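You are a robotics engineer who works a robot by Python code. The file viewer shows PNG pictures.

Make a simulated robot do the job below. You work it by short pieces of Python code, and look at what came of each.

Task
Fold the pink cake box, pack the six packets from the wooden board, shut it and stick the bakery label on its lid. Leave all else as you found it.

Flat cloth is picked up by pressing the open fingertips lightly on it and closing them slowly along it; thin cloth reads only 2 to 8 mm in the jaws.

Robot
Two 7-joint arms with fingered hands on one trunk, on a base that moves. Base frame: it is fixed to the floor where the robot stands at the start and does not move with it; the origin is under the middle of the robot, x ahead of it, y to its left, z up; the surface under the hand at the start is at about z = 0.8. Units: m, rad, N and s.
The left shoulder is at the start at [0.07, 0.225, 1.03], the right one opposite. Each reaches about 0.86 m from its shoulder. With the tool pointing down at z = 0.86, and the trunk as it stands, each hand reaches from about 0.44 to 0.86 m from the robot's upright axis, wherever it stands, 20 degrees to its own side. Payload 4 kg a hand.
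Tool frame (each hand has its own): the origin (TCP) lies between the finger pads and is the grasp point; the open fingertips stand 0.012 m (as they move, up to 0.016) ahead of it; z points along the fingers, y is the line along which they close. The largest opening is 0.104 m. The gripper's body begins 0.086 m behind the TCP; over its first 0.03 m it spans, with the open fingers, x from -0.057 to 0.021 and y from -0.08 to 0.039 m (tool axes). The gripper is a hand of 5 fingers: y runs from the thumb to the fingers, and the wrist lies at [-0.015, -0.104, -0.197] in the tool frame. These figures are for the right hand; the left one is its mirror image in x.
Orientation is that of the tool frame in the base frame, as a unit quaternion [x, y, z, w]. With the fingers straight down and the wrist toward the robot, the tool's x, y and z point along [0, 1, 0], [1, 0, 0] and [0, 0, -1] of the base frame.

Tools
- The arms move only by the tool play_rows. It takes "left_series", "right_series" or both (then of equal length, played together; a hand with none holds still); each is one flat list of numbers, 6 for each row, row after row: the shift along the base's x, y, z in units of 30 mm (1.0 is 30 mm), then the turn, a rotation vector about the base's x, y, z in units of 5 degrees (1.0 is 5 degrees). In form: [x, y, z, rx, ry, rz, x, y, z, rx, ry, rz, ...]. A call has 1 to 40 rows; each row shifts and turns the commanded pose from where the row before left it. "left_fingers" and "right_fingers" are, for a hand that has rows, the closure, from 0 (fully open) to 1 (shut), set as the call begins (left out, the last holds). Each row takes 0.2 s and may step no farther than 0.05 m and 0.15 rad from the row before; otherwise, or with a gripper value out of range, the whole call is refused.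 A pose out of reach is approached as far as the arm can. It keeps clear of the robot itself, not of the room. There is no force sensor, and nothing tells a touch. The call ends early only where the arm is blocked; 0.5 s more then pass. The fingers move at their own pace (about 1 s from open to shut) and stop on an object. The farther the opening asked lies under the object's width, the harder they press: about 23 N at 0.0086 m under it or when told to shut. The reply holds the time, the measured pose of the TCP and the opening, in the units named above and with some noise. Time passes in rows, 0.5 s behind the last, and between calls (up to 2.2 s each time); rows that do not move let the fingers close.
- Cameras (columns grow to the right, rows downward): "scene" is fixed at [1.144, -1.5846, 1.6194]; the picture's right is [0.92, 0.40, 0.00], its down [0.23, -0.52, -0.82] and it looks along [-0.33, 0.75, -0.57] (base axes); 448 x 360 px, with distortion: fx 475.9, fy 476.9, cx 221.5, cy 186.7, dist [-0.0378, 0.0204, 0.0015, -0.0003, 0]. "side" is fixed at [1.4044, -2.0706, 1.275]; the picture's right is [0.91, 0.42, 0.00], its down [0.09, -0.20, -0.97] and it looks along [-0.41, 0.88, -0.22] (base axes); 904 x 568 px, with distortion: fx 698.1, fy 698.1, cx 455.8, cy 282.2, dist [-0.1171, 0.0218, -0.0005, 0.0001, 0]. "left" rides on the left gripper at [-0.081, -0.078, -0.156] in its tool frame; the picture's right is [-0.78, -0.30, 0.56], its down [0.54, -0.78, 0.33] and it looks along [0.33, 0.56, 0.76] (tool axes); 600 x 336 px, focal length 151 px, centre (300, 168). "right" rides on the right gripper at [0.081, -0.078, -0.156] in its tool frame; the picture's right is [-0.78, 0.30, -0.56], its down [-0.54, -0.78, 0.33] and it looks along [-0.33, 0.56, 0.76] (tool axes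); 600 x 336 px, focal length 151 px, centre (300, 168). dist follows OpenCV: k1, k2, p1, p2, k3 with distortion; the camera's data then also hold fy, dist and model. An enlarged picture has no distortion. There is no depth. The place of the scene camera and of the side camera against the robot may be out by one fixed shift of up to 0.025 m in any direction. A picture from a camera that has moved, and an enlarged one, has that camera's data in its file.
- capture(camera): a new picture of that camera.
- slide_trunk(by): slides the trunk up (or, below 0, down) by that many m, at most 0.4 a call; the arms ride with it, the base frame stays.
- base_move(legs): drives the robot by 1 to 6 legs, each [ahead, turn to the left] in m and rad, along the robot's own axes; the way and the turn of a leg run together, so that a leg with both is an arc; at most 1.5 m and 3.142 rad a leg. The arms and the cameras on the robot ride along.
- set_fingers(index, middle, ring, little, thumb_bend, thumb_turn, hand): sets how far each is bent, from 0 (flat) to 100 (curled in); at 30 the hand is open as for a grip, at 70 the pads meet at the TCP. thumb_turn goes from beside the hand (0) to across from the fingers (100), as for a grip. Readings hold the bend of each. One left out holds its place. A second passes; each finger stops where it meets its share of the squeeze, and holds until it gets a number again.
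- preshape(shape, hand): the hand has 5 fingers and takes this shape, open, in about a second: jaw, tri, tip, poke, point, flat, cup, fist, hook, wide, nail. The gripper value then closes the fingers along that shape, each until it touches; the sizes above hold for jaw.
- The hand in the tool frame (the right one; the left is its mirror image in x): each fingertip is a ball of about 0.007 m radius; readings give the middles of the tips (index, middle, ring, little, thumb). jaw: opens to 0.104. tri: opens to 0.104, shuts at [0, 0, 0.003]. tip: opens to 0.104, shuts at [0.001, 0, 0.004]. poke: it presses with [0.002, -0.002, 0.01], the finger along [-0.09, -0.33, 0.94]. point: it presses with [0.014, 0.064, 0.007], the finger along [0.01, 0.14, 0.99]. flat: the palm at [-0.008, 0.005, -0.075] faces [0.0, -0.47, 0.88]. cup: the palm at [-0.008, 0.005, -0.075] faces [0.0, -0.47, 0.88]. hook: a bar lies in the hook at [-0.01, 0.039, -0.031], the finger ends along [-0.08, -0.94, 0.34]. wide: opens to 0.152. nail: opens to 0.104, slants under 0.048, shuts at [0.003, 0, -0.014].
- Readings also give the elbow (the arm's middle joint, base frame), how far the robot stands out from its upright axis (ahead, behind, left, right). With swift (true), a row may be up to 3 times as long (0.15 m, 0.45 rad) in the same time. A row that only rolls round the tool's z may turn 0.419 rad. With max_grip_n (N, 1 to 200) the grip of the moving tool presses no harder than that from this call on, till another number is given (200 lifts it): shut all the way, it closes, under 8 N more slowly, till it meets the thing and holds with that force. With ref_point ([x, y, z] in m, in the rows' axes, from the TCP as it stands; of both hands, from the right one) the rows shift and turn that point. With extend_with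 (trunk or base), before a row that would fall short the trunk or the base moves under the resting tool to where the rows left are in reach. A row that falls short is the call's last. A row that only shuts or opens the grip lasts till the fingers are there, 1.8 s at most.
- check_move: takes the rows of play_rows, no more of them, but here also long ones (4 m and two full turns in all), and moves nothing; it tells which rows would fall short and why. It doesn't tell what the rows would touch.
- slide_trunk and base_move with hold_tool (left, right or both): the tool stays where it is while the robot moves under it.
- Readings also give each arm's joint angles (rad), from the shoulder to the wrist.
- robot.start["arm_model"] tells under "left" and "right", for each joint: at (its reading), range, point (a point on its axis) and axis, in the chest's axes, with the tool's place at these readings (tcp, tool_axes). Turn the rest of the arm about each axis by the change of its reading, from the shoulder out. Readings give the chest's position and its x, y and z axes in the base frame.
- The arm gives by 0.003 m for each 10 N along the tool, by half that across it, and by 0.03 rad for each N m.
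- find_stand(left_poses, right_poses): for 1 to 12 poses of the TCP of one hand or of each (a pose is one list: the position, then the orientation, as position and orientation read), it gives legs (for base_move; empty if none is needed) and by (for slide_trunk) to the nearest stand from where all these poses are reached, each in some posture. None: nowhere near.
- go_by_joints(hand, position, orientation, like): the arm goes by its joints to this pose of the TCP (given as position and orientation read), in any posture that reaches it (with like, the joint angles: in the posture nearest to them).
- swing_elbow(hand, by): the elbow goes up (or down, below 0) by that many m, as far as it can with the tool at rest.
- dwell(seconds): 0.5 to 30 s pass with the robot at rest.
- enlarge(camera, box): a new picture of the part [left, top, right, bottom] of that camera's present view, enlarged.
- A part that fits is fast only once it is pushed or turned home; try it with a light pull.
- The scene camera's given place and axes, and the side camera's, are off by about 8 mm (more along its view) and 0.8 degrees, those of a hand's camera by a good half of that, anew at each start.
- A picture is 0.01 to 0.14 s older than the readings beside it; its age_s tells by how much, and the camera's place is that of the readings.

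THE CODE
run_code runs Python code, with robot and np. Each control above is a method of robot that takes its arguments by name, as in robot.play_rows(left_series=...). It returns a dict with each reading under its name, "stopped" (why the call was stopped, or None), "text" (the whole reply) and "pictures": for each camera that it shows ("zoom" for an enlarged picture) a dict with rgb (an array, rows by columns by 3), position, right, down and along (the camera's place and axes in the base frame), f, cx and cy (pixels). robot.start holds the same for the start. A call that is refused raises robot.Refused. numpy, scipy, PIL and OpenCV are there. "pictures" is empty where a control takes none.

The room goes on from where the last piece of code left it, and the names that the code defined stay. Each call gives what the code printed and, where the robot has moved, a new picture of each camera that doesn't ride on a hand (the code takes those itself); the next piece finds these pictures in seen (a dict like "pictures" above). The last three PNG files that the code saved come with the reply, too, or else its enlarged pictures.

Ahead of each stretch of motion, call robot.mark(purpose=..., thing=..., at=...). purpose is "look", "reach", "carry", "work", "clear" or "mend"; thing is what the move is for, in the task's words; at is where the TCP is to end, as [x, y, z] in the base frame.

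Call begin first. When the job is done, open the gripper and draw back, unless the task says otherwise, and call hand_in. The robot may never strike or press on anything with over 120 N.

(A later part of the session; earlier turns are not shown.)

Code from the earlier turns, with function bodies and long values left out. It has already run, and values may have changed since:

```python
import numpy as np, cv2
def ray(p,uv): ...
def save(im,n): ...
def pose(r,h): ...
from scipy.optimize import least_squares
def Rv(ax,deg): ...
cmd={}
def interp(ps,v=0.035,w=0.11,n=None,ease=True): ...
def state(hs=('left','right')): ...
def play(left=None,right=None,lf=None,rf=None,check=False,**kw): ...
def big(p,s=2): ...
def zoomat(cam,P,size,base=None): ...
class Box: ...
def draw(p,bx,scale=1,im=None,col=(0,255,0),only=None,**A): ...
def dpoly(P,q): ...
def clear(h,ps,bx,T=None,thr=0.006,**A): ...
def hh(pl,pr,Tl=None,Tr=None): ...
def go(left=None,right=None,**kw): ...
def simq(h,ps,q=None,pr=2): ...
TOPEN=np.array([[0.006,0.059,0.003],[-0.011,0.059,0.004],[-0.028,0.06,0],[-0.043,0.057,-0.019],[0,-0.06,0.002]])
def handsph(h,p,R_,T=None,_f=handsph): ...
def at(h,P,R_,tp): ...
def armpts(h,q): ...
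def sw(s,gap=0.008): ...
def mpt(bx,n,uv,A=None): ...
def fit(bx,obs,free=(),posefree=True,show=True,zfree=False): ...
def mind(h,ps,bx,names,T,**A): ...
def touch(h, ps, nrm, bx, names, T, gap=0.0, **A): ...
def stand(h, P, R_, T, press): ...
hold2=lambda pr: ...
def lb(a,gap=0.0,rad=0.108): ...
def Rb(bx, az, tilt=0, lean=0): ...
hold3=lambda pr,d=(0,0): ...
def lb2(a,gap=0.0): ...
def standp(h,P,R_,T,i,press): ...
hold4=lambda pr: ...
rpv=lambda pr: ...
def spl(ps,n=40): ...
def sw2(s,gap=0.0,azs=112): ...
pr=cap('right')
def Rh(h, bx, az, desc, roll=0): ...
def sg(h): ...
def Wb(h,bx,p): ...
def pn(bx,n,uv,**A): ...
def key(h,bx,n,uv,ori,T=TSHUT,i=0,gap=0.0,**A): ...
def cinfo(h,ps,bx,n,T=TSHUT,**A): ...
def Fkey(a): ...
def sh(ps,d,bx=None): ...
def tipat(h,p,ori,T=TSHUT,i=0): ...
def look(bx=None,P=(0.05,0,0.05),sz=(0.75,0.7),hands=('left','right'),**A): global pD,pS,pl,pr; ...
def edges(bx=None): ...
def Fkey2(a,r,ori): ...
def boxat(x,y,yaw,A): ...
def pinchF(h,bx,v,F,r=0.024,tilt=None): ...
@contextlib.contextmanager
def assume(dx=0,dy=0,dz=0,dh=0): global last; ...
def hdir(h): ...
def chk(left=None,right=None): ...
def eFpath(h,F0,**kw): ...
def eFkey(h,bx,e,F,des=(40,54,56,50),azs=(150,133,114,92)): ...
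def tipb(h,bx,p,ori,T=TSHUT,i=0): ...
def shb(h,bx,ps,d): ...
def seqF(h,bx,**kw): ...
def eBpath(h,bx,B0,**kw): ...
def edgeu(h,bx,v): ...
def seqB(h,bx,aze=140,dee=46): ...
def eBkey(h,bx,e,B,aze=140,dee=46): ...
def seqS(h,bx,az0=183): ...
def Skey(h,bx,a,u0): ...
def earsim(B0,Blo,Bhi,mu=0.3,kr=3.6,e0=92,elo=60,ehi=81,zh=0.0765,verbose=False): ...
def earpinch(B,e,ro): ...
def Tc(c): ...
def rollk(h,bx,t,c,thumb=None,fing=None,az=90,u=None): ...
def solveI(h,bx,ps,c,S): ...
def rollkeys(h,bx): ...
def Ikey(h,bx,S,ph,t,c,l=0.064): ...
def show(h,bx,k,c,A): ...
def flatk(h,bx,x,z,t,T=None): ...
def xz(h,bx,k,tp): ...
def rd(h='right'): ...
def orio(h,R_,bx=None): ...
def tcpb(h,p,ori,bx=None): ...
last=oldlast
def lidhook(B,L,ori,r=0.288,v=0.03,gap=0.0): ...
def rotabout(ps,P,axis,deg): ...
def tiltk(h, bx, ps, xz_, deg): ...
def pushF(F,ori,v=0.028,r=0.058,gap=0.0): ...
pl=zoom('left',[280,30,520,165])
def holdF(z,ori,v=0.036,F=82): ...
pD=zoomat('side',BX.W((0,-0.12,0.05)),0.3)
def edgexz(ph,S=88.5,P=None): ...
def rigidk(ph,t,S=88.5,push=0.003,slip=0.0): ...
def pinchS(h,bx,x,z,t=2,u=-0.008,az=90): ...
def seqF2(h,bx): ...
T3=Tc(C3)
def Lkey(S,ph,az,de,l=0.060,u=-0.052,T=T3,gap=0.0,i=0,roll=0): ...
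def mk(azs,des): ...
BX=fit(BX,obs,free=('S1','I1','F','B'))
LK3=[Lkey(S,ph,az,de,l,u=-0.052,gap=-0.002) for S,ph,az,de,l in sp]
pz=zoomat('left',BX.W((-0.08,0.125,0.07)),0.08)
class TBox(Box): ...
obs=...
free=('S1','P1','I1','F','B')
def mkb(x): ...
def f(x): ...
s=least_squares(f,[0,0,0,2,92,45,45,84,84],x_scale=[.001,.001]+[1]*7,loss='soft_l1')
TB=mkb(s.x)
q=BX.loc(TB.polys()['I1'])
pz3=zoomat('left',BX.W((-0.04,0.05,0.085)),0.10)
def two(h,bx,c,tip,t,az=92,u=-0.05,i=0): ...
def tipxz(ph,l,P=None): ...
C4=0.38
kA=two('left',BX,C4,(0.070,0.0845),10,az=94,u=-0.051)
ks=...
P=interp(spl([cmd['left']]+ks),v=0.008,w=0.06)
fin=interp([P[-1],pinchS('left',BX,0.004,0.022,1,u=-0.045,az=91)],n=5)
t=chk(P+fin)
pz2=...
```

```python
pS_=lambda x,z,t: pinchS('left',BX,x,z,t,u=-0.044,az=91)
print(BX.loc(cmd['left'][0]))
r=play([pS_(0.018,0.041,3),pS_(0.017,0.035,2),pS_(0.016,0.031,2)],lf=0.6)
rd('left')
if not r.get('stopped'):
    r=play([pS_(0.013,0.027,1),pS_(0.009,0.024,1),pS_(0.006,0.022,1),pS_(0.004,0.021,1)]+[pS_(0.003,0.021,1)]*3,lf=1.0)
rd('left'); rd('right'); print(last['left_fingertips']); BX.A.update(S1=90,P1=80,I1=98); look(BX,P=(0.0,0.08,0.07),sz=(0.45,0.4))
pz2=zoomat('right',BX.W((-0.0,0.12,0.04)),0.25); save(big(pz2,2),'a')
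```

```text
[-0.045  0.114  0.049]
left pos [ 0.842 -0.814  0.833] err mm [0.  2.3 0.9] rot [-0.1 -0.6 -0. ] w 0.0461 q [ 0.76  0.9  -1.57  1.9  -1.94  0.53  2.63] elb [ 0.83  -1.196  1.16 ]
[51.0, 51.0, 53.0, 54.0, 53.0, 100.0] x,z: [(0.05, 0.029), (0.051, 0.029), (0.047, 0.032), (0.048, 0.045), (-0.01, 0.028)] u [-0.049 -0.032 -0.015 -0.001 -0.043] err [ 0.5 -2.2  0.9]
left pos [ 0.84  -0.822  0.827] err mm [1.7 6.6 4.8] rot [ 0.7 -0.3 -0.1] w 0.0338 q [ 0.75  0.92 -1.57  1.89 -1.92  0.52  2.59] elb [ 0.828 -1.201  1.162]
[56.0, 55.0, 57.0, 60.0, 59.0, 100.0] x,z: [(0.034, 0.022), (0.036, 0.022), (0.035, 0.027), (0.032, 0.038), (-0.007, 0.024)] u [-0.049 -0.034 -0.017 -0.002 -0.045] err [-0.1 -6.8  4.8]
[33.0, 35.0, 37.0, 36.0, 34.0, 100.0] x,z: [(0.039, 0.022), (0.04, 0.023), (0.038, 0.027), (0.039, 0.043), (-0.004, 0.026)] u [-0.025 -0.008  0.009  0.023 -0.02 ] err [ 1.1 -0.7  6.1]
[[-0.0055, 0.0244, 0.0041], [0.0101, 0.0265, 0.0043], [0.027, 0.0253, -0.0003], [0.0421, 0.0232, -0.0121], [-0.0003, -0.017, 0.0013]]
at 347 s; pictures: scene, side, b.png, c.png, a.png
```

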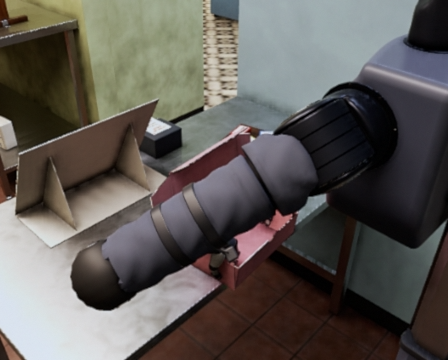

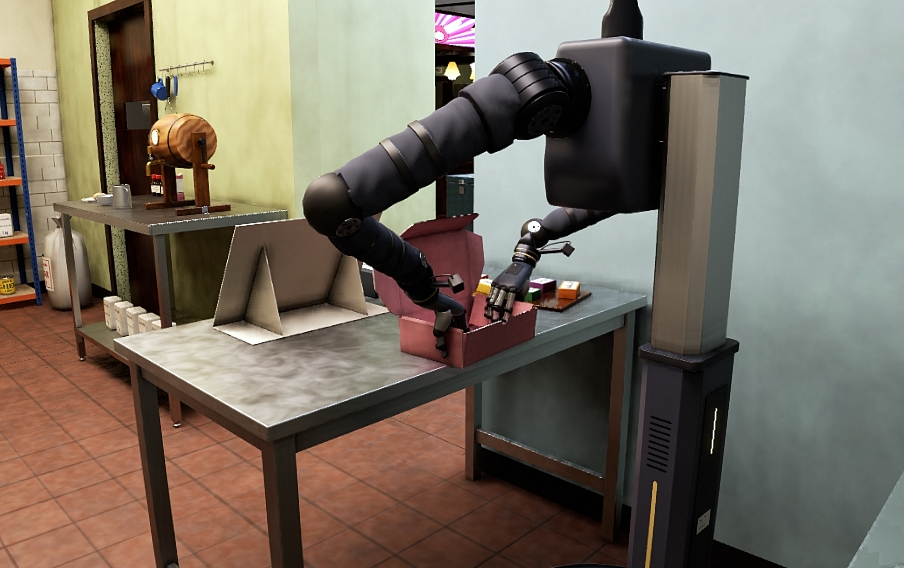

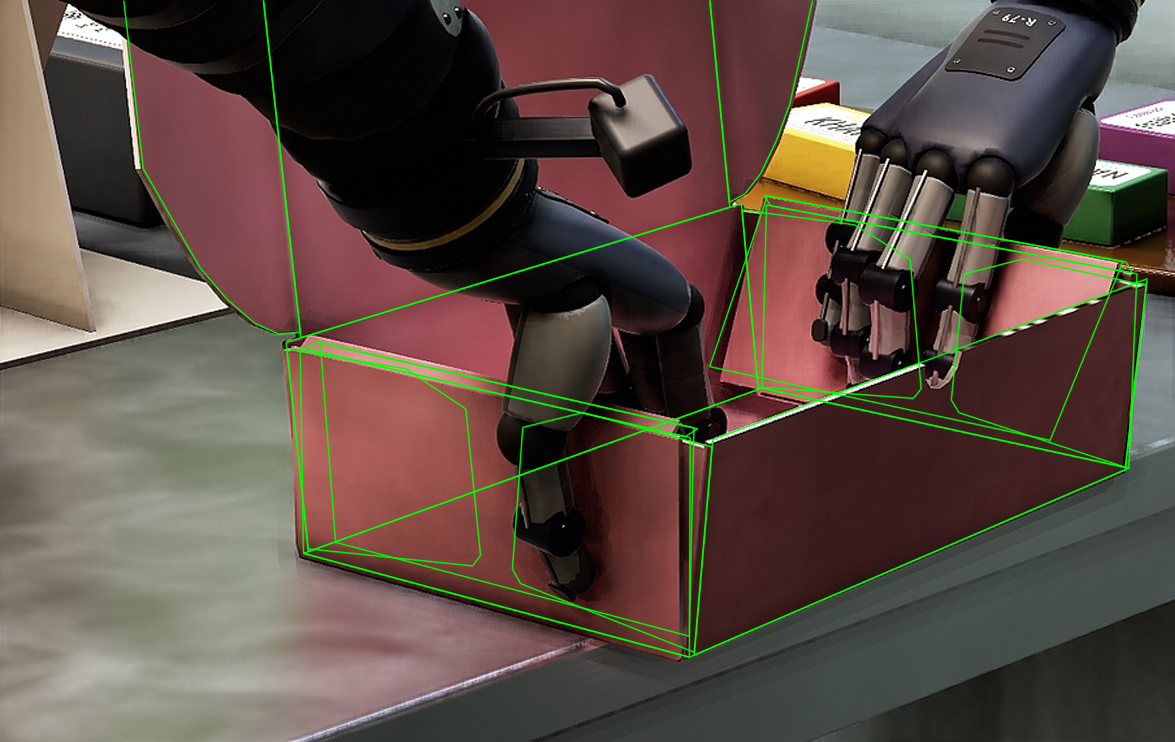

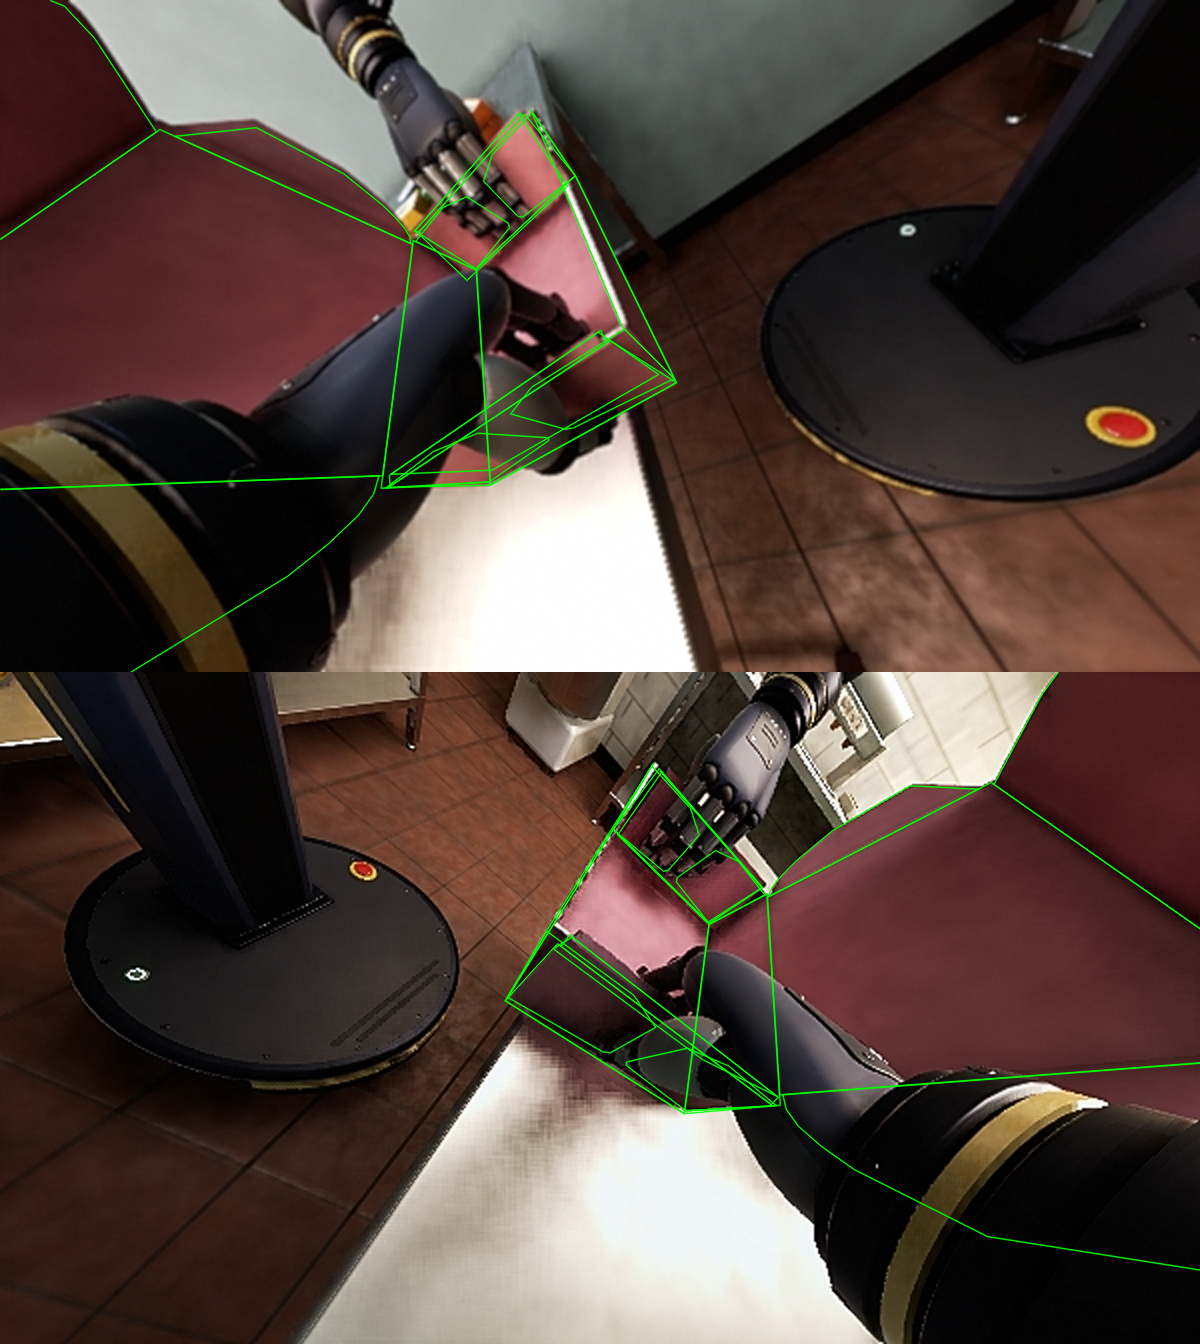

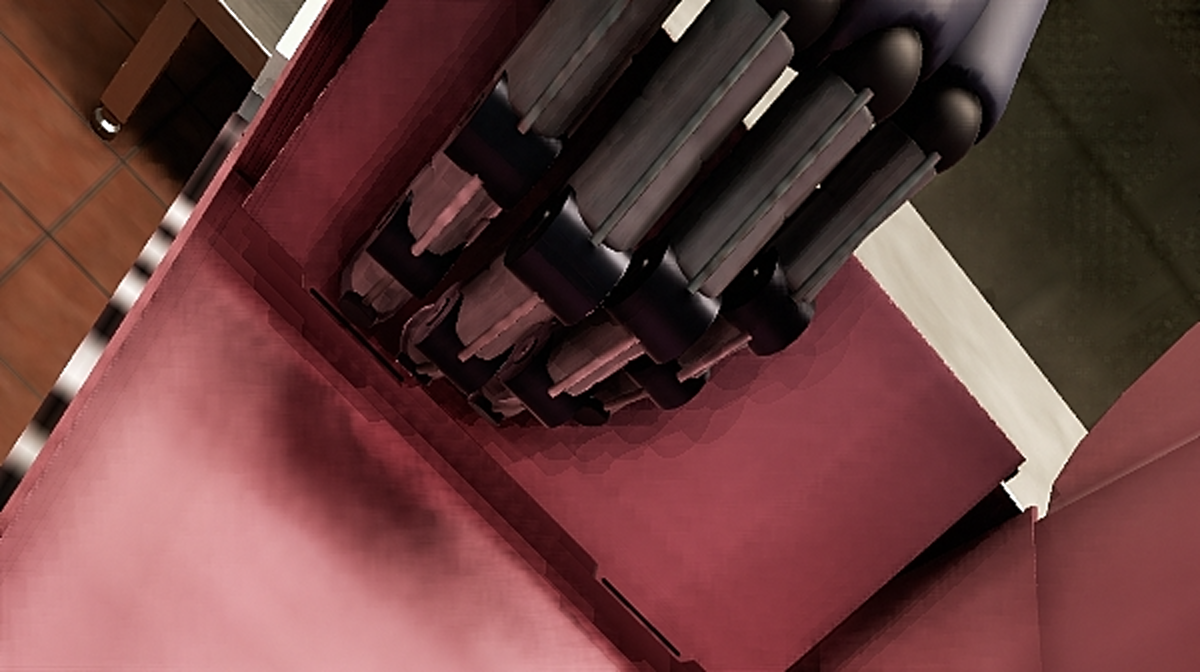

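```python
pz=zoomat('left',BX.W((-0.08,0.127,0.07)),0.05); save(big(pz,2),'a')
pA=zoomat('side',BX.W((-0.05,0.13,0.07)),0.1); save(big(pA,1.3),'b')
pz3=zoomat('right',BX.W((-0.08,-0.127,0.07)),0.05); save(big(pz3,2),'c')
print(BX.loc(pz['position']),BX.loc(pz3['position'])); state()
```

```text
[-0.125  0.202  0.171] [-0.1   -0.232  0.177]
left pos [ 0.84  -0.822  0.827] err mm [1.7 6.6 4.8] rot [ 0.7 -0.3 -0.1] w 0.0338 q [ 0.75  0.92 -1.57  1.89 -1.92  0.52  2.59] elb [ 0.828 -1.201  1.162]
right pos [ 0.88  -0.555  0.827] err mm [-0.9  0.9  6.1] rot [-0.6  0.5 -0.4] w 0.0398 q [ 0.79  0.82 -1.43  1.59 -1.43  0.81  1.87] elb [ 1.144 -0.333  1.153]
at 347 s; pictures: a.png, b.png, c.png
```

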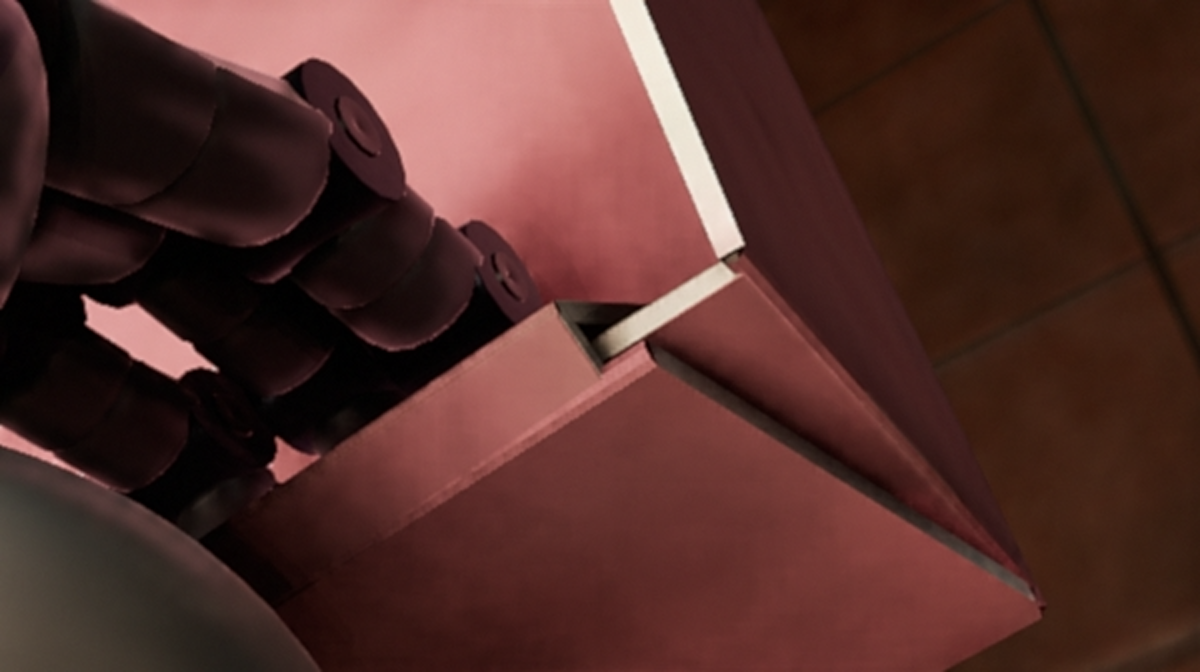

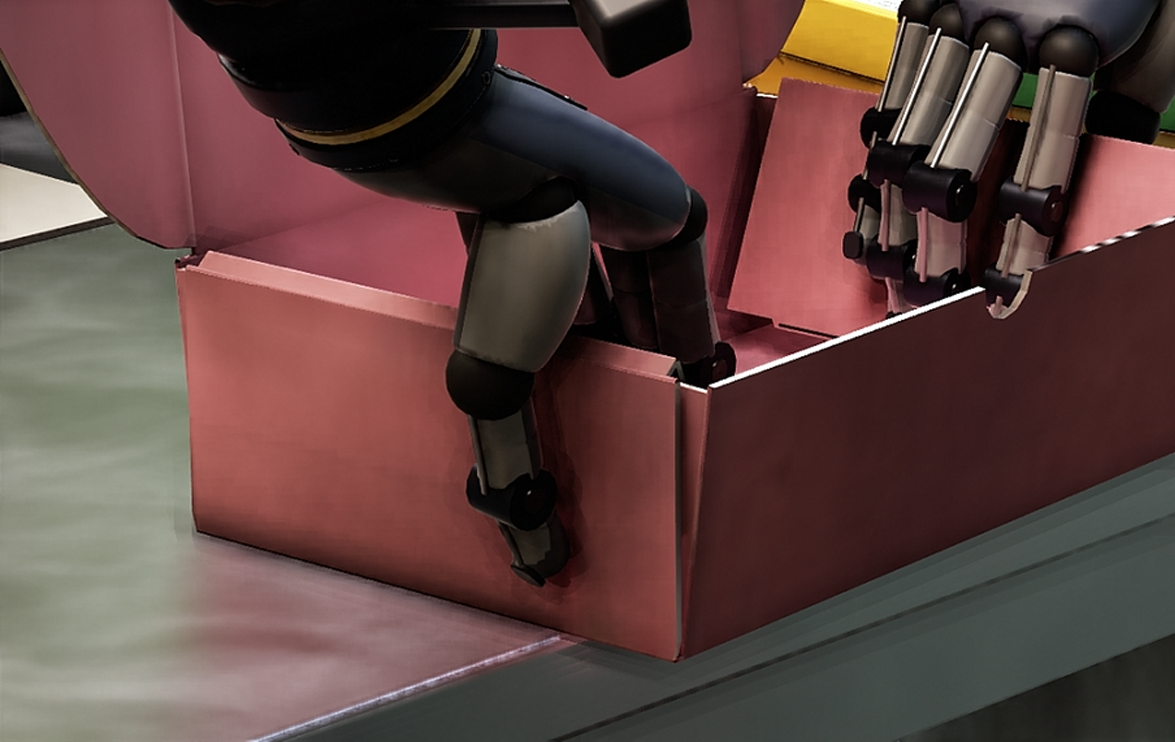

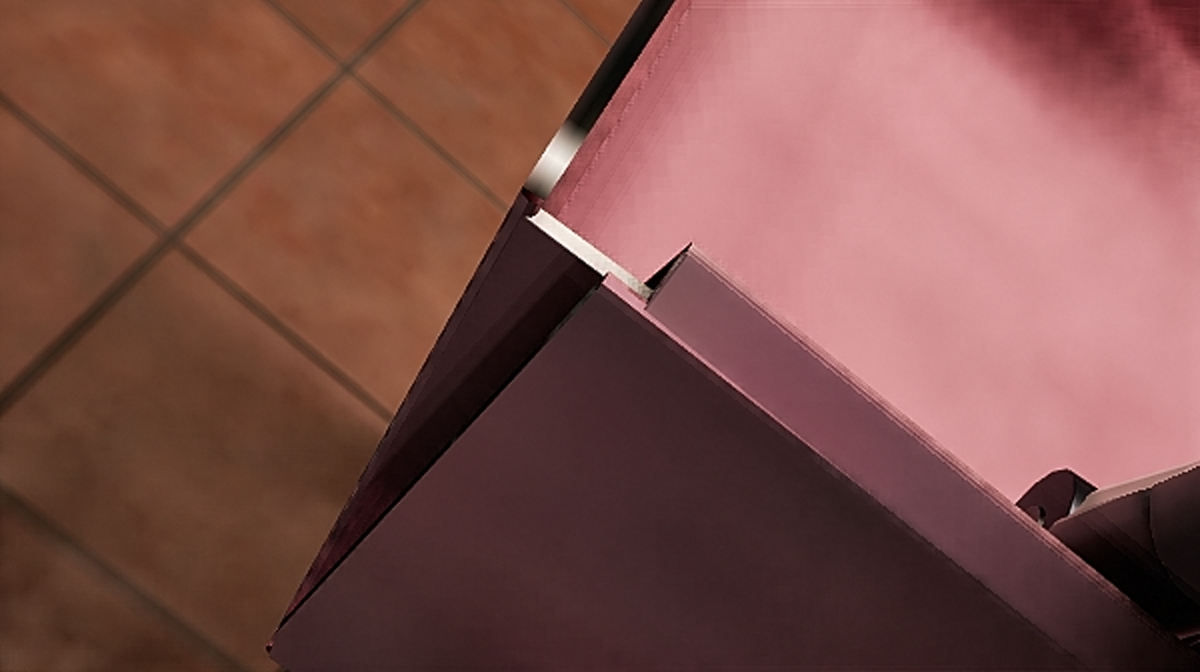

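```python
def onu(p,px,u,h,sc=2):
    O_,d=ray(p,(np.array(px,float)-(sc-1)/2)/sc); o=BX.loc(O_); dd=BX.R.T@d; q=o+dd*(u-o[0])/dd[0]; return np.array([0.1325-sg(h)*q[1],q[2]])
def onv(p,px,x,h,sc=2):
    O_,d=ray(p,(np.array(px,float)-(sc-1)/2)/sc); o=BX.loc(O_); dd=BX.R.T@d; q=o+dd*(sg(h)*(0.1325-x)-o[1])/dd[1]; return np.array([q[0],q[2]])
def onzz(p,px,z,h,sc=2):
    O_,d=ray(p,(np.array(px,float)-(sc-1)/2)/sc); o=BX.loc(O_); dd=BX.R.T@d; q=o+dd*(z-o[2])/dd[2]; return np.array([q[0],0.1325-sg(h)*q[1]])
np.set_printoptions(precision=4)
for nm,px,z in (('wall top outer',(650,358),0.074),('spine base',(603,372),0.075),('ear root',(730,270),0.072),('ear',(604,348),0.072),('F top',(733,251),0.0745),('wall foot',(1038,610),0.0)): print(nm,onzz(pz,px,z,'left'))
u0=onzz(pz,(603,372),0.075,'left')[0]
a,b,c=[onu(pz,px,u0,'left') for px in ((603,372),(556,306),(645,305))]; print(a,b,c,'P',np.degrees(np.arctan2(*(b-a))),np.linalg.norm(b-a),'phi',np.degrees(np.arctan2(*(c-b))))
for nm,px,z in (('wall top outer',(601,284),0.074),('spine base',(644,307),0.075),('ear root',(532,213),0.072),('ear',(643,290),0.072),('wall foot',(270,655),0.0)): print(nm,onzz(pz3,px,z,'right'))
u0=onzz(pz3,(644,307),0.075,'right')[0]
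a,b=[onu(pz3,px,u0,'right') for px in ((644,307),(689,249))]; print(a,b,'P',np.degrees(np.arctan2(*(b-a))),np.linalg.norm(b-a))
np.set_printoptions(precision=3)
```

```text
wall top outer [-0.0851 -0.0012]
spine base [-0.0818 -0.0007]
ear root [-0.0922  0.0028]
ear [-0.0812  0.0032]
F top [-0.0938  0.0021]
wall foot [-0.0842 -0.0009]
[-0.0007  0.075 ] [0.0036 0.0787] [0.0109 0.0632] P 48.69927054053683 0.005627674566073956 phi 154.65402435707003
wall top outer [-0.0829  0.0057]
spine base [-0.0792  0.0056]
ear root [-0.0901  0.0093]
ear [-0.0794  0.0101]
wall foot [-0.0824  0.0043]
[0.0056 0.075 ] [0.0088 0.0798] P 33.64864176715603 0.005805547988942579
at 347 s; pictures: none, as the robot has not moved
```

```python
BX.A.update(S1=89.5,P1=49,I1=106,F=83.3,B=83.1,L=0,eF1=91,eB1=91)
OPEN2=dict(S2=52,P2=22,I2=55,eF2=78,eB2=80)
def wingk(B,ori,gap=0.0,uv=(0.258,0.170)): 
    P,nr=pn(BX,'W2',(uv[0],-uv[1]),B=B); k=at('right',P+nr*0.03,Rh('right',BX,*ori),TOPEN[0])
    for i in range(30):
        S_,r_,lab=handsph('right',*k,TOPEN); m=np.array([l.startswith('f') for l in lab]); d=(dpoly(S_[m],BX.polys(B=B)['W2'])-r_[m]).min()-gap
        if abs(d)<2e-4: break
        k=(k[0]-nr*d,k[1])
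    return k
for ori in ((160,55,0),(145,52,0)):
    WK=[wingk(83,ori,0.012),wingk(83,ori),wingk(91.5,ori)]
    cR=cmd['right']
    up=[cR,pinchS('right',BX,0.002,0.036,1,-0.02,az=92),pinchS('right',BX,0.016,0.06,4,-0.02,az=94),pinchS('right',BX,0.016,0.10,8,-0.018,az=100),pinchS('right',BX,0.0,0.15,10,-0.012,az=112)]
    side=sh(WK[0],[0,-0.04,0.004])
    PU=interp(spl(up),v=0.022); PW=interp(spl([up[-1],tcpb('right',(0.015,0.195,0.185),((112+ori[0])/2,53,0)),sh(side,[-0.012,-0.004,0.002]),sh(side,[0,0.012,0]),WK[0]]),v=0.028); PP=interp(WK,v=0.01)
    print(ori,[BX.loc(k[0]) for k in WK],len(PU),len(PW),len(PP),chk(None,PU+PW+PP))
    for p in PW: print('  ',BX.loc(p[0]),clear('right',p,BX,TOPEN,0.015,**OPEN2))
    print(clear('right',WK[2],BX,TOPEN,0.02,**{**OPEN2,'B':91.5}))
    simq('right',PU+PW+PP,pr=4)
```

```text
(160, 55, 0) [array([ 0.101, -0.196,  0.161]), array([ 0.087, -0.196,  0.163]), array([ 0.052, -0.196,  0.169])] 8 11 7 every row is in reach
   [-0.01  -0.141  0.157] {}
   [-0.004 -0.157  0.17 ] {}
   [ 0.003 -0.173  0.179] {}
   [ 0.01  -0.187  0.184] {}
   [ 0.019 -0.202  0.185] {}
   [ 0.034 -0.218  0.181] {'W2:f1tip': 9, 'W2:f2tip': 12, 'W2:f1': 10}
   [ 0.054 -0.232  0.176] {'W2:f1tip': 14, 'W2:f0': 10, 'W2:f0tip': 3, 'W2:f1': 14}
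   [ 0.075 -0.24   0.17 ] {}
   [ 0.096 -0.233  0.166] {}
   [ 0.102 -0.209  0.163] {}
   [ 0.101 -0.196  0.161] {'W2:f0': 12}
{'W2:f0': 0, 'W2:f0tip': 12}
0 [ 0.77  0.81 -1.4   1.62 -1.5   0.82  1.95] 0.0 0.89 elb [ 0.241 -0.45   1.148] wr [ 0.435 -0.242  1.023] 0.471
4 [ 0.71  0.91 -1.23  1.85 -1.54  0.77  2.21] 0.0 0.66 elb [ 0.216 -0.474  1.16 ] wr [ 0.414 -0.247  1.084] 0.418
8 [ 0.59  1.03 -1.01  2.03 -1.7   0.75  2.55] 0.0 0.45 elb [ 0.181 -0.499  1.173] wr [ 0.39  -0.273  1.135] 0.373
12 [ 0.14  0.85 -0.33  2.1  -2.06  1.03  2.87] 0.0 0.13 elb [ 0.12  -0.469  1.103] wr [ 0.377 -0.305  1.165] 0.354
16 [ 0.19  0.27 -0.    1.92 -2.57  1.37  2.81] 0.0 0.19 elb [ 0.15  -0.312  1.011] wr [ 0.427 -0.288  1.15 ] 0.4
20 [ 0.16  0.15 -0.02  1.97 -2.69  1.4   2.81] 0.0 0.17 elb [ 0.141 -0.275  1.001] wr [ 0.414 -0.252  1.147] 0.387
24 [ 0.07  0.14  0.02  2.09 -2.69  1.44  2.8 ] 0.0 0.17 elb [ 0.114 -0.272  0.996] wr [ 0.382 -0.256  1.153] 0.355
25 [ 0.06  0.14  0.02  2.11 -2.69  1.45  2.8 ] 0.0 0.18 elb [ 0.111 -0.271  0.995] wr [ 0.378 -0.257  1.153] 0.352
(145, 52, 0) [array([ 0.109, -0.209,  0.158]), array([ 0.094, -0.209,  0.16 ]), array([ 0.061, -0.209,  0.166])] 8 10 6 every row is in reach
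   [-0.009 -0.142  0.158] {}
   [-0.002 -0.162  0.173] {}
   [ 0.009 -0.184  0.183] {}
   [ 0.022 -0.205  0.184] {'W2:f3tip': 14}
   [ 0.038 -0.225  0.18 ] {'W2:f1tip': 10, 'W2:f2tip': 8, 'W2:f2': 12, 'W2:f1': 12}
   [ 0.058 -0.241  0.174] {'W2:f1tip': 11, 'W2:f0': 14, 'W2:f0tip': 5, 'W2:f1': 11}
   [ 0.081 -0.252  0.168] {}
   [ 0.104 -0.246  0.163] {}
   [ 0.11  -0.221  0.16 ] {}
   [ 0.109 -0.209  0.158] {'W2:f0': 12}
{'W2:f0': 0, 'W2:f0tip': 12}
0 [ 0.77  0.81 -1.4   1.62 -1.5   0.82  1.95] 0.0 0.89 elb [ 0.241 -0.45   1.148] wr [ 0.435 -0.242  1.023] 0.471
4 [ 0.71  0.91 -1.23  1.85 -1.54  0.77  2.21] 0.0 0.66 elb [ 0.216 -0.474  1.16 ] wr [ 0.414 -0.247  1.084] 0.418
8 [ 0.6   1.04 -1.02  2.02 -1.68  0.75  2.54] 0.0 0.47 elb [ 0.182 -0.5    1.175] wr [ 0.392 -0.274  1.136] 0.374
12 [ 0.41  1.07 -0.68  1.97 -1.8   0.78  2.77] 0.0 0.24 elb [ 0.151 -0.509  1.172] wr [ 0.406 -0.332  1.159] 0.388
16 [ 0.32  0.64 -0.34  1.78 -2.15  1.06  2.77] 0.0 0.23 elb [ 0.172 -0.415  1.07 ] wr [ 0.455 -0.306  1.137] 0.434
20 [ 0.19  0.46 -0.14  1.89 -2.27  1.23  2.69] 0.0 0.31 elb [ 0.145 -0.368  1.032] wr [ 0.428 -0.297  1.139] 0.408
23 [ 0.12  0.44 -0.07  1.98 -2.28  1.28  2.69] 0.0 0.32 elb [ 0.124 -0.364  1.025] wr [ 0.404 -0.3    1.143] 0.386
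at 347 s; pictures: scene, side
```

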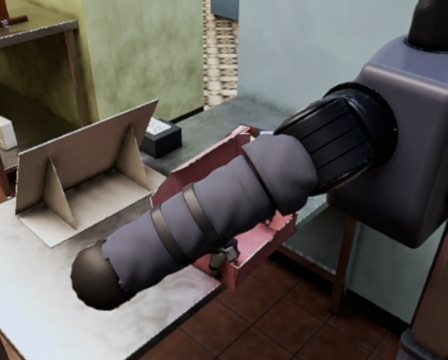

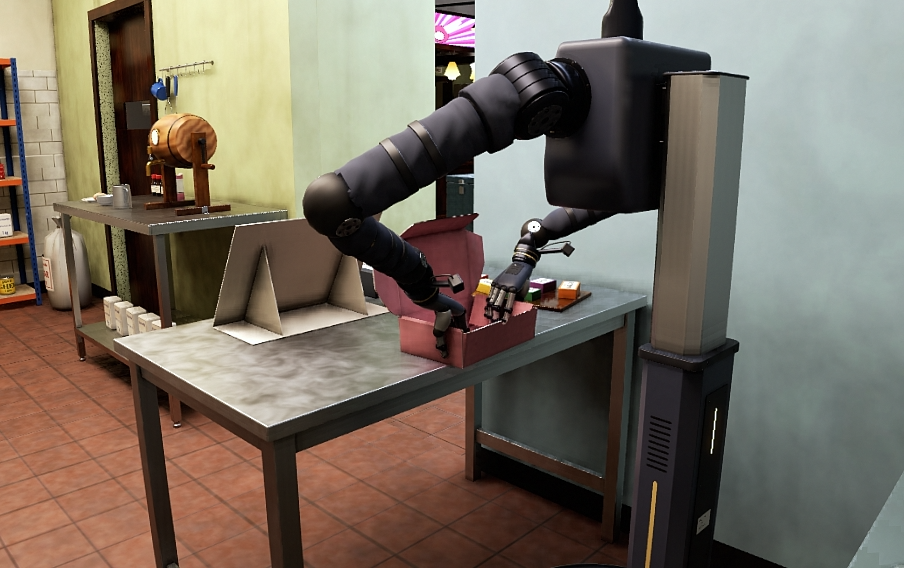

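```python
import inspect
A0=dict(F=83.3,B=83.1,eF1=90,eF2=90,eB1=90,eB2=90,S1=90,S2=90,P1=49,I1=106,P2=40,I2=110,T=62)
look(BX,**A0)
rd('left'); rd('right')
print(OPEN2)
print(BX.A if hasattr(BX,'A') else BX.__dict__)
print(last['text'])
```

```text
[56.0, 55.0, 57.0, 60.0, 59.0, 100.0] x,z: [(0.034, 0.022), (0.036, 0.022), (0.035, 0.027), (0.032, 0.038), (-0.007, 0.024)] u [-0.049 -0.034 -0.017 -0.002 -0.045] err [-0.1 -6.8  4.8]
[33.0, 35.0, 37.0, 36.0, 34.0, 100.0] x,z: [(0.039, 0.022), (0.04, 0.023), (0.038, 0.027), (0.039, 0.043), (-0.004, 0.026)] u [-0.025 -0.008  0.009  0.023 -0.02 ] err [ 1.1 -0.7  6.1]
{'S2': 52, 'P2': 22, 'I2': 55, 'eF2': 78, 'eB2': 80}
{'F': 83.3, 'B': 83.1, 'L': 0, 'eF2': 90, 'eB2': 90, 'S2': 88.5, 'P2': 42, 'I2': 105, 'T': np.float64(61.81990204797822), 'eF1': 91, 'eB1': 91, 'S1': 89.5, 'P1': 49, 'I1': 106}
t: 347.2
left_position: [0.8403, -0.8221, 0.8273]
left_orientation: [0.113, 0.993, 0.015, 0.003]
left_gripper_width: 0.0338
left_shape: jaw
left_bend: [56.0, 55.0, 57.0, 60.0, 59.0, 100.0]
left_fingertips: [[-0.0055, 0.0244, 0.0041], [0.0101, 0.0265, 0.0043], [0.027, 0.0253, -0.0003], [0.0421, 0.0232, -0.0121], [-0.0003, -0.017, 0.0013]]
left_joint angles: [0.749, 0.918, -1.574, 1.887, -1.923, 0.515, 2.588]
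left_elbow: [0.8283, -1.201, 1.1621]
right_position: [0.8797, -0.5548, 0.8269]
right_orientation: [0.994, -0.112, -0.005, 0.014]
right_gripper_width: 0.0398
right_shape: jaw
right_bend: [33.0, 35.0, 37.0, 36.0, 34.0, 100.0]
right_fingertips: [[0.0061, 0.0528, 0.0052], [-0.0116, 0.0535, 0.0036], [-0.0281, 0.0512, 0.0003], [-0.0426, 0.0521, -0.0155], [0.0011, 0.01, -0.0003]]
right_joint angles: [0.789, 0.819, -1.431, 1.593, -1.428, 0.813, 1.869]
right_elbow: [1.1436, -0.3332, 1.1526]
left joints allow a turn about the tool's z of: [4.538, -0.175]
trunk travel left (down, up): [-0.815, 0.125]
robot x, y, heading: [1.2036, -0.8431, 2.77]
stands out: [0.492, 0.27, 0.541, 0.525]
chest position: [1.2075, -0.8385, 1.3199]
chest axes: [[-0.931, 0.365, 0.0011], [-0.365, -0.931, 0.001], [0.0014, 0.0006, 1.0]]
at 347 s; pictures: a.png, b.png, c.png
```

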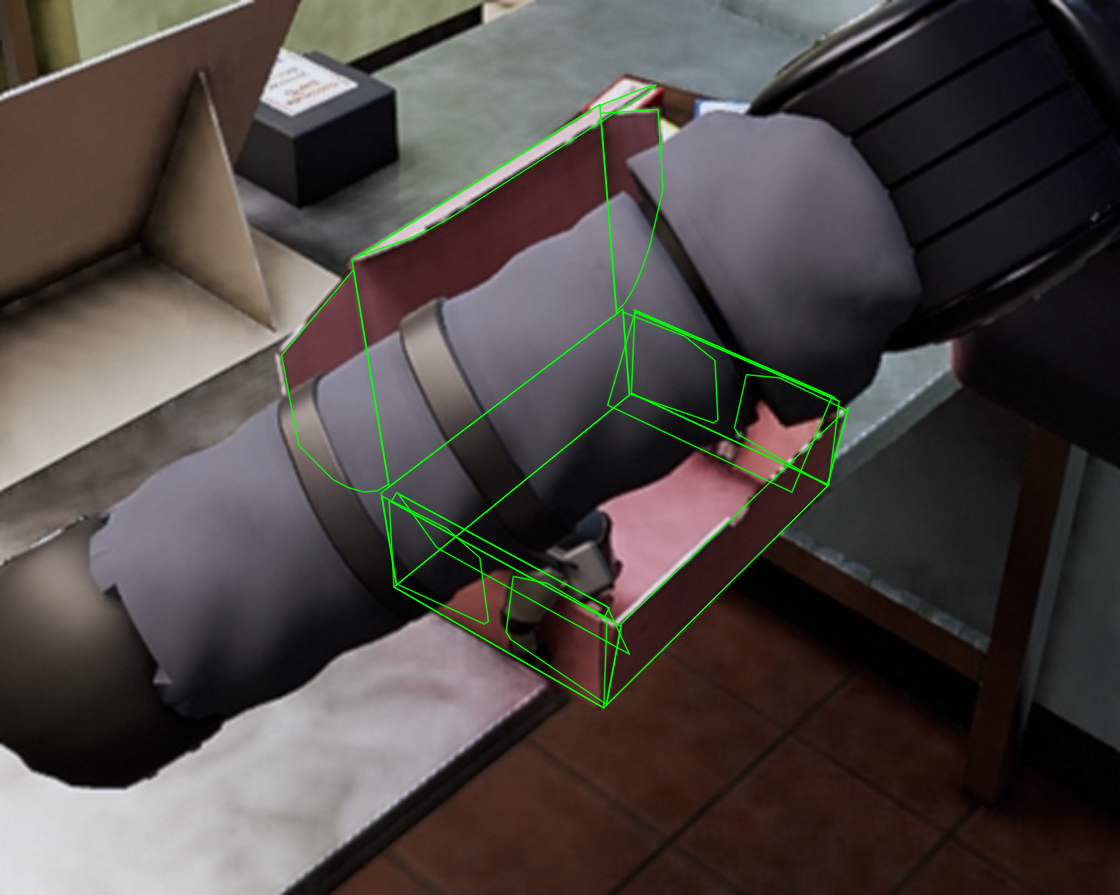

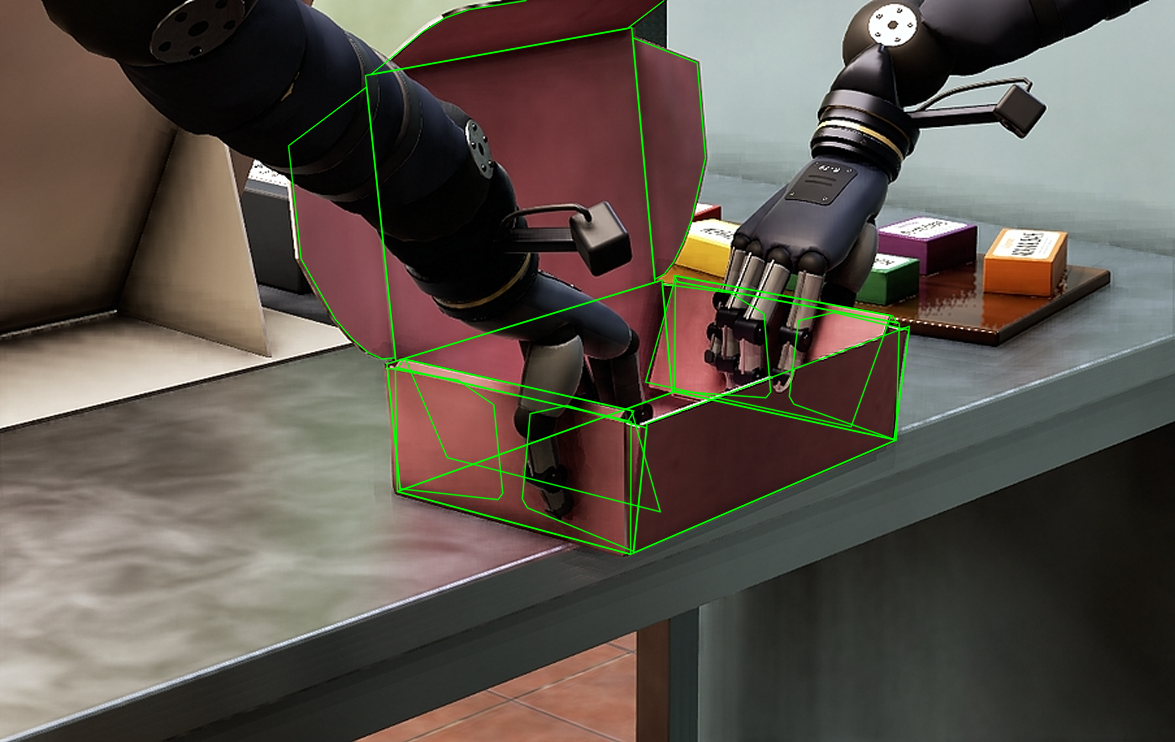

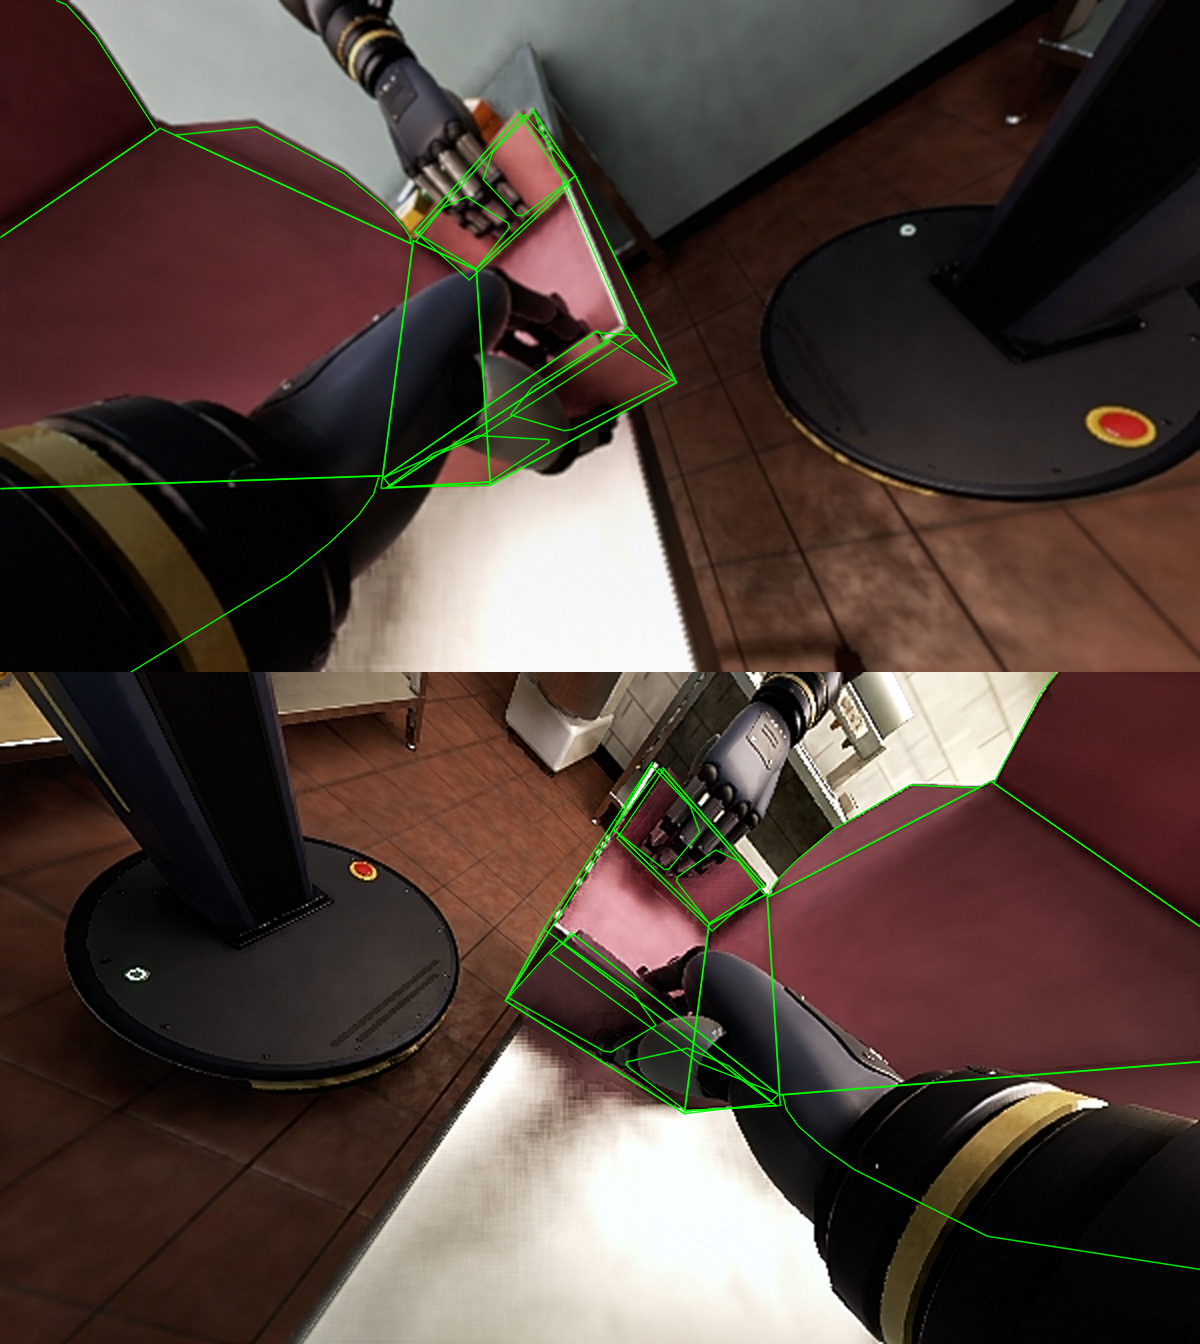

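```python
def pk(h,k): 
    return (BX.loc(k[0]).round(3).tolist(), np.round(orio(h,k[1]),0).tolist())
for nm in ['up','PU','PW','WK','PP']:
    v=globals().get(nm); print(nm,len(v))
    for k in v: print('   ',pk('right',k))
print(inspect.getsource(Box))
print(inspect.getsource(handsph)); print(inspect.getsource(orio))
```

```text
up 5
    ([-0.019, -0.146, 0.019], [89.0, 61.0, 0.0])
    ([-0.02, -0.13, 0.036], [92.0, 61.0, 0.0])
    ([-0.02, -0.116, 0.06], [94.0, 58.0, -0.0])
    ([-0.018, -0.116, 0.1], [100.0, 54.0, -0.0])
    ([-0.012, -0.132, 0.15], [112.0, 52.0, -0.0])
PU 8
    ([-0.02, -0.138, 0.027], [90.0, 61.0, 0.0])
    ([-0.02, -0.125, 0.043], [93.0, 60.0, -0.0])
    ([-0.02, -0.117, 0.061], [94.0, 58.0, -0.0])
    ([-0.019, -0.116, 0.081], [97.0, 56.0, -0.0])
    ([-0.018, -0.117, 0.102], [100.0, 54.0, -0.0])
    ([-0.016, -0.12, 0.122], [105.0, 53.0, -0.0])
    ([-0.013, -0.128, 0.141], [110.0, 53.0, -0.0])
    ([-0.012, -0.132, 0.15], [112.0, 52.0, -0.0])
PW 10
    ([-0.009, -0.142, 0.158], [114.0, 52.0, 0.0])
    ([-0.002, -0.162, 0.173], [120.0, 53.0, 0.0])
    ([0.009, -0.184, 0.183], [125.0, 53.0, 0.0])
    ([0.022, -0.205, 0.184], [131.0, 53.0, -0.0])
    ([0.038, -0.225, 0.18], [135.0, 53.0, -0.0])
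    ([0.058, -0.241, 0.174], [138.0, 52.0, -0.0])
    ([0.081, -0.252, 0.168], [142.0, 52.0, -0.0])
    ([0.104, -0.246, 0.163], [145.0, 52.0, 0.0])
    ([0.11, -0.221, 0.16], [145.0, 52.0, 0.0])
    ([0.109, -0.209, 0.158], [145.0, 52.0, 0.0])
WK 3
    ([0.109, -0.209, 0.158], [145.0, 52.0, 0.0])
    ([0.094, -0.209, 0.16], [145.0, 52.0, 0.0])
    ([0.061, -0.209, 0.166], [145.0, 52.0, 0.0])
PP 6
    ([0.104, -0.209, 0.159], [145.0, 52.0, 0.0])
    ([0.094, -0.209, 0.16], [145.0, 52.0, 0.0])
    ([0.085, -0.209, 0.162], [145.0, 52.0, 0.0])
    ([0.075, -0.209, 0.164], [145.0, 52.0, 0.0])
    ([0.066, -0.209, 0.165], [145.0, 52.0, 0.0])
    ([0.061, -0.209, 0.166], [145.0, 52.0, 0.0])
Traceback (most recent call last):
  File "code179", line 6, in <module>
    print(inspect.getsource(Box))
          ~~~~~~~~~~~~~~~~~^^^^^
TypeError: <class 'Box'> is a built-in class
at 347 s; pictures: none, as the robot has not moved
```

```python
print(pk('right',cmd['right']),pk('left',cmd['left']))
up2=[cmd['right'],tcpb('right',(-0.02,0.131,0.036),(91,61,0)),tcpb('right',(-0.02,0.118,0.06),(92,60,0)),tcpb('right',(-0.02,0.118,0.10),(92,60,0)),tcpb('right',(-0.02,0.134,0.138),(92,62,0))]
PU2=interp(spl(up2),v=0.024)
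LN=pinchS('left',BX,0.0095,0.021,1,u=-0.044,az=91)
PL=interp([cmd['left'],LN],n=2)
print(len(PU2),chk(PL,PU2))
Aop=dict(A0); Aop.update(OPEN2)
for k in PU2: print(pk('right',k),xz('right',BX,k,TOPEN[0]),xz('right',BX,k,TOPEN[4]),clear('right',k,BX,TOPEN,0.006,**Aop))
```

```text
([-0.019, -0.146, 0.019], [89.0, 61.0, 0.0]) ([-0.044, 0.129, 0.021], [91.0, 61.0, -0.0])
7 every row is in reach
Traceback (most recent call last):
  File "code180", line 8, in <module>
    for k in PU2: print(pk('right',k),xz('right',BX,k,TOPEN[0]),xz('right',BX,k,TOPEN[4]),clear('right',k,BX,TOPEN,0.006,**Aop))
                                                                                          ~~~~~^^^^^^^^^^^^^^^^^^^^^^^^^^^^^^^^
TypeError: clear() got multiple values for argument 'T'
at 347 s; pictures: scene, side
```

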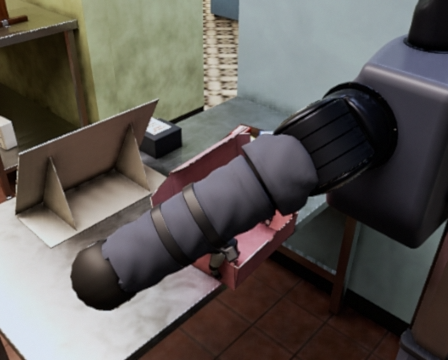

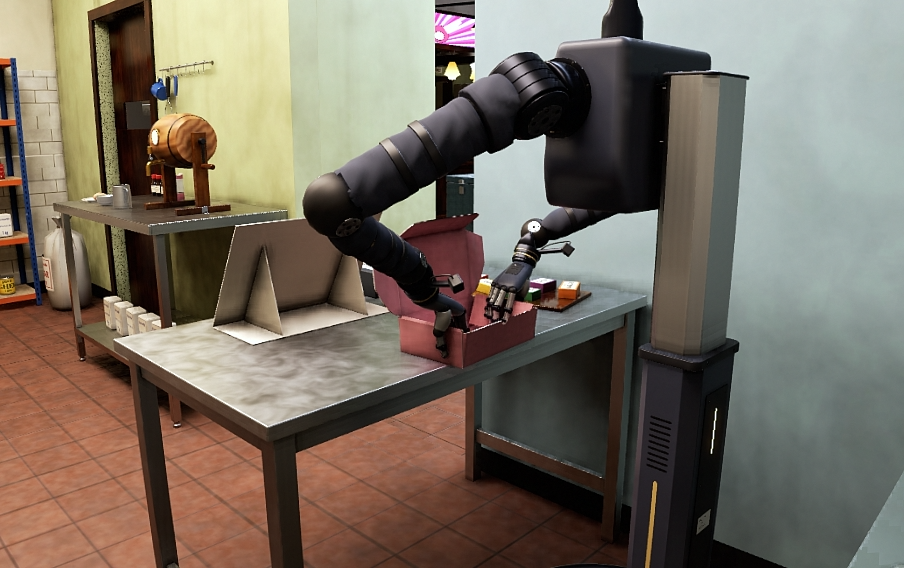

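```python
Aop=dict(A0); Aop.update(OPEN2); Aop.pop('T')
for k in PU2: print(pk('right',k),xz('right',BX,k,TOPEN[0]),xz('right',BX,k,TOPEN[4]),clear('right',k,BX,TOPEN,0.006,**Aop))
print([k for k in dir(BX) if not k.startswith('__')])
print(BX.polys()['eB2'].shape, BX.loc(BX.polys(B=90,eB2=90)['eB2']).round(4))
```

```text
([-0.02, -0.138, 0.027], [90.0, 61.0, -0.0]) (0.054, 0.025) (-0.065, 0.024) {'S2:th': 0, 'P2:th': -5, 'I2:palm': -14, 'I2:th': -5}
([-0.02, -0.125, 0.045], [91.0, 61.0, -0.0]) (0.067, 0.043) (-0.052, 0.041) {'S2:thtip': -3, 'S2:th': -5, 'P2:thtip': -2, 'P2:th': -9, 'I2:thtip': 3, 'I2:palm': 3, 'I2:th': -8}
([-0.02, -0.118, 0.065], [92.0, 60.0, 0.0]) (0.074, 0.064) (-0.045, 0.061) {'S2:thtip': -6, 'P2:thtip': -7, 'I2:thtip': -9, 'I2:th': -5}
([-0.02, -0.118, 0.087], [92.0, 60.0, 0.0]) (0.074, 0.086) (-0.045, 0.083) {'I2:thtip': 2}
([-0.02, -0.119, 0.109], [92.0, 60.0, 0.0]) (0.073, 0.108) (-0.046, 0.105) {}
([-0.02, -0.128, 0.129], [92.0, 62.0, 0.0]) (0.064, 0.127) (-0.055, 0.126) {}
([-0.02, -0.134, 0.138], [92.0, 62.0, 0.0]) (0.058, 0.135) (-0.061, 0.136) {}
['A', 'R', 'W', 'loc', 'o', 'polys', 'pose', 'yaw']
(6, 3) [[ 0.085 -0.13   0.001]
 [ 0.01  -0.13   0.001]
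 [ 0.006 -0.13   0.005]
 [ 0.006 -0.13   0.056]
 [ 0.031 -0.13   0.068]
 [ 0.085 -0.13   0.072]]
at 347 s; pictures: none, as the robot has not moved
```

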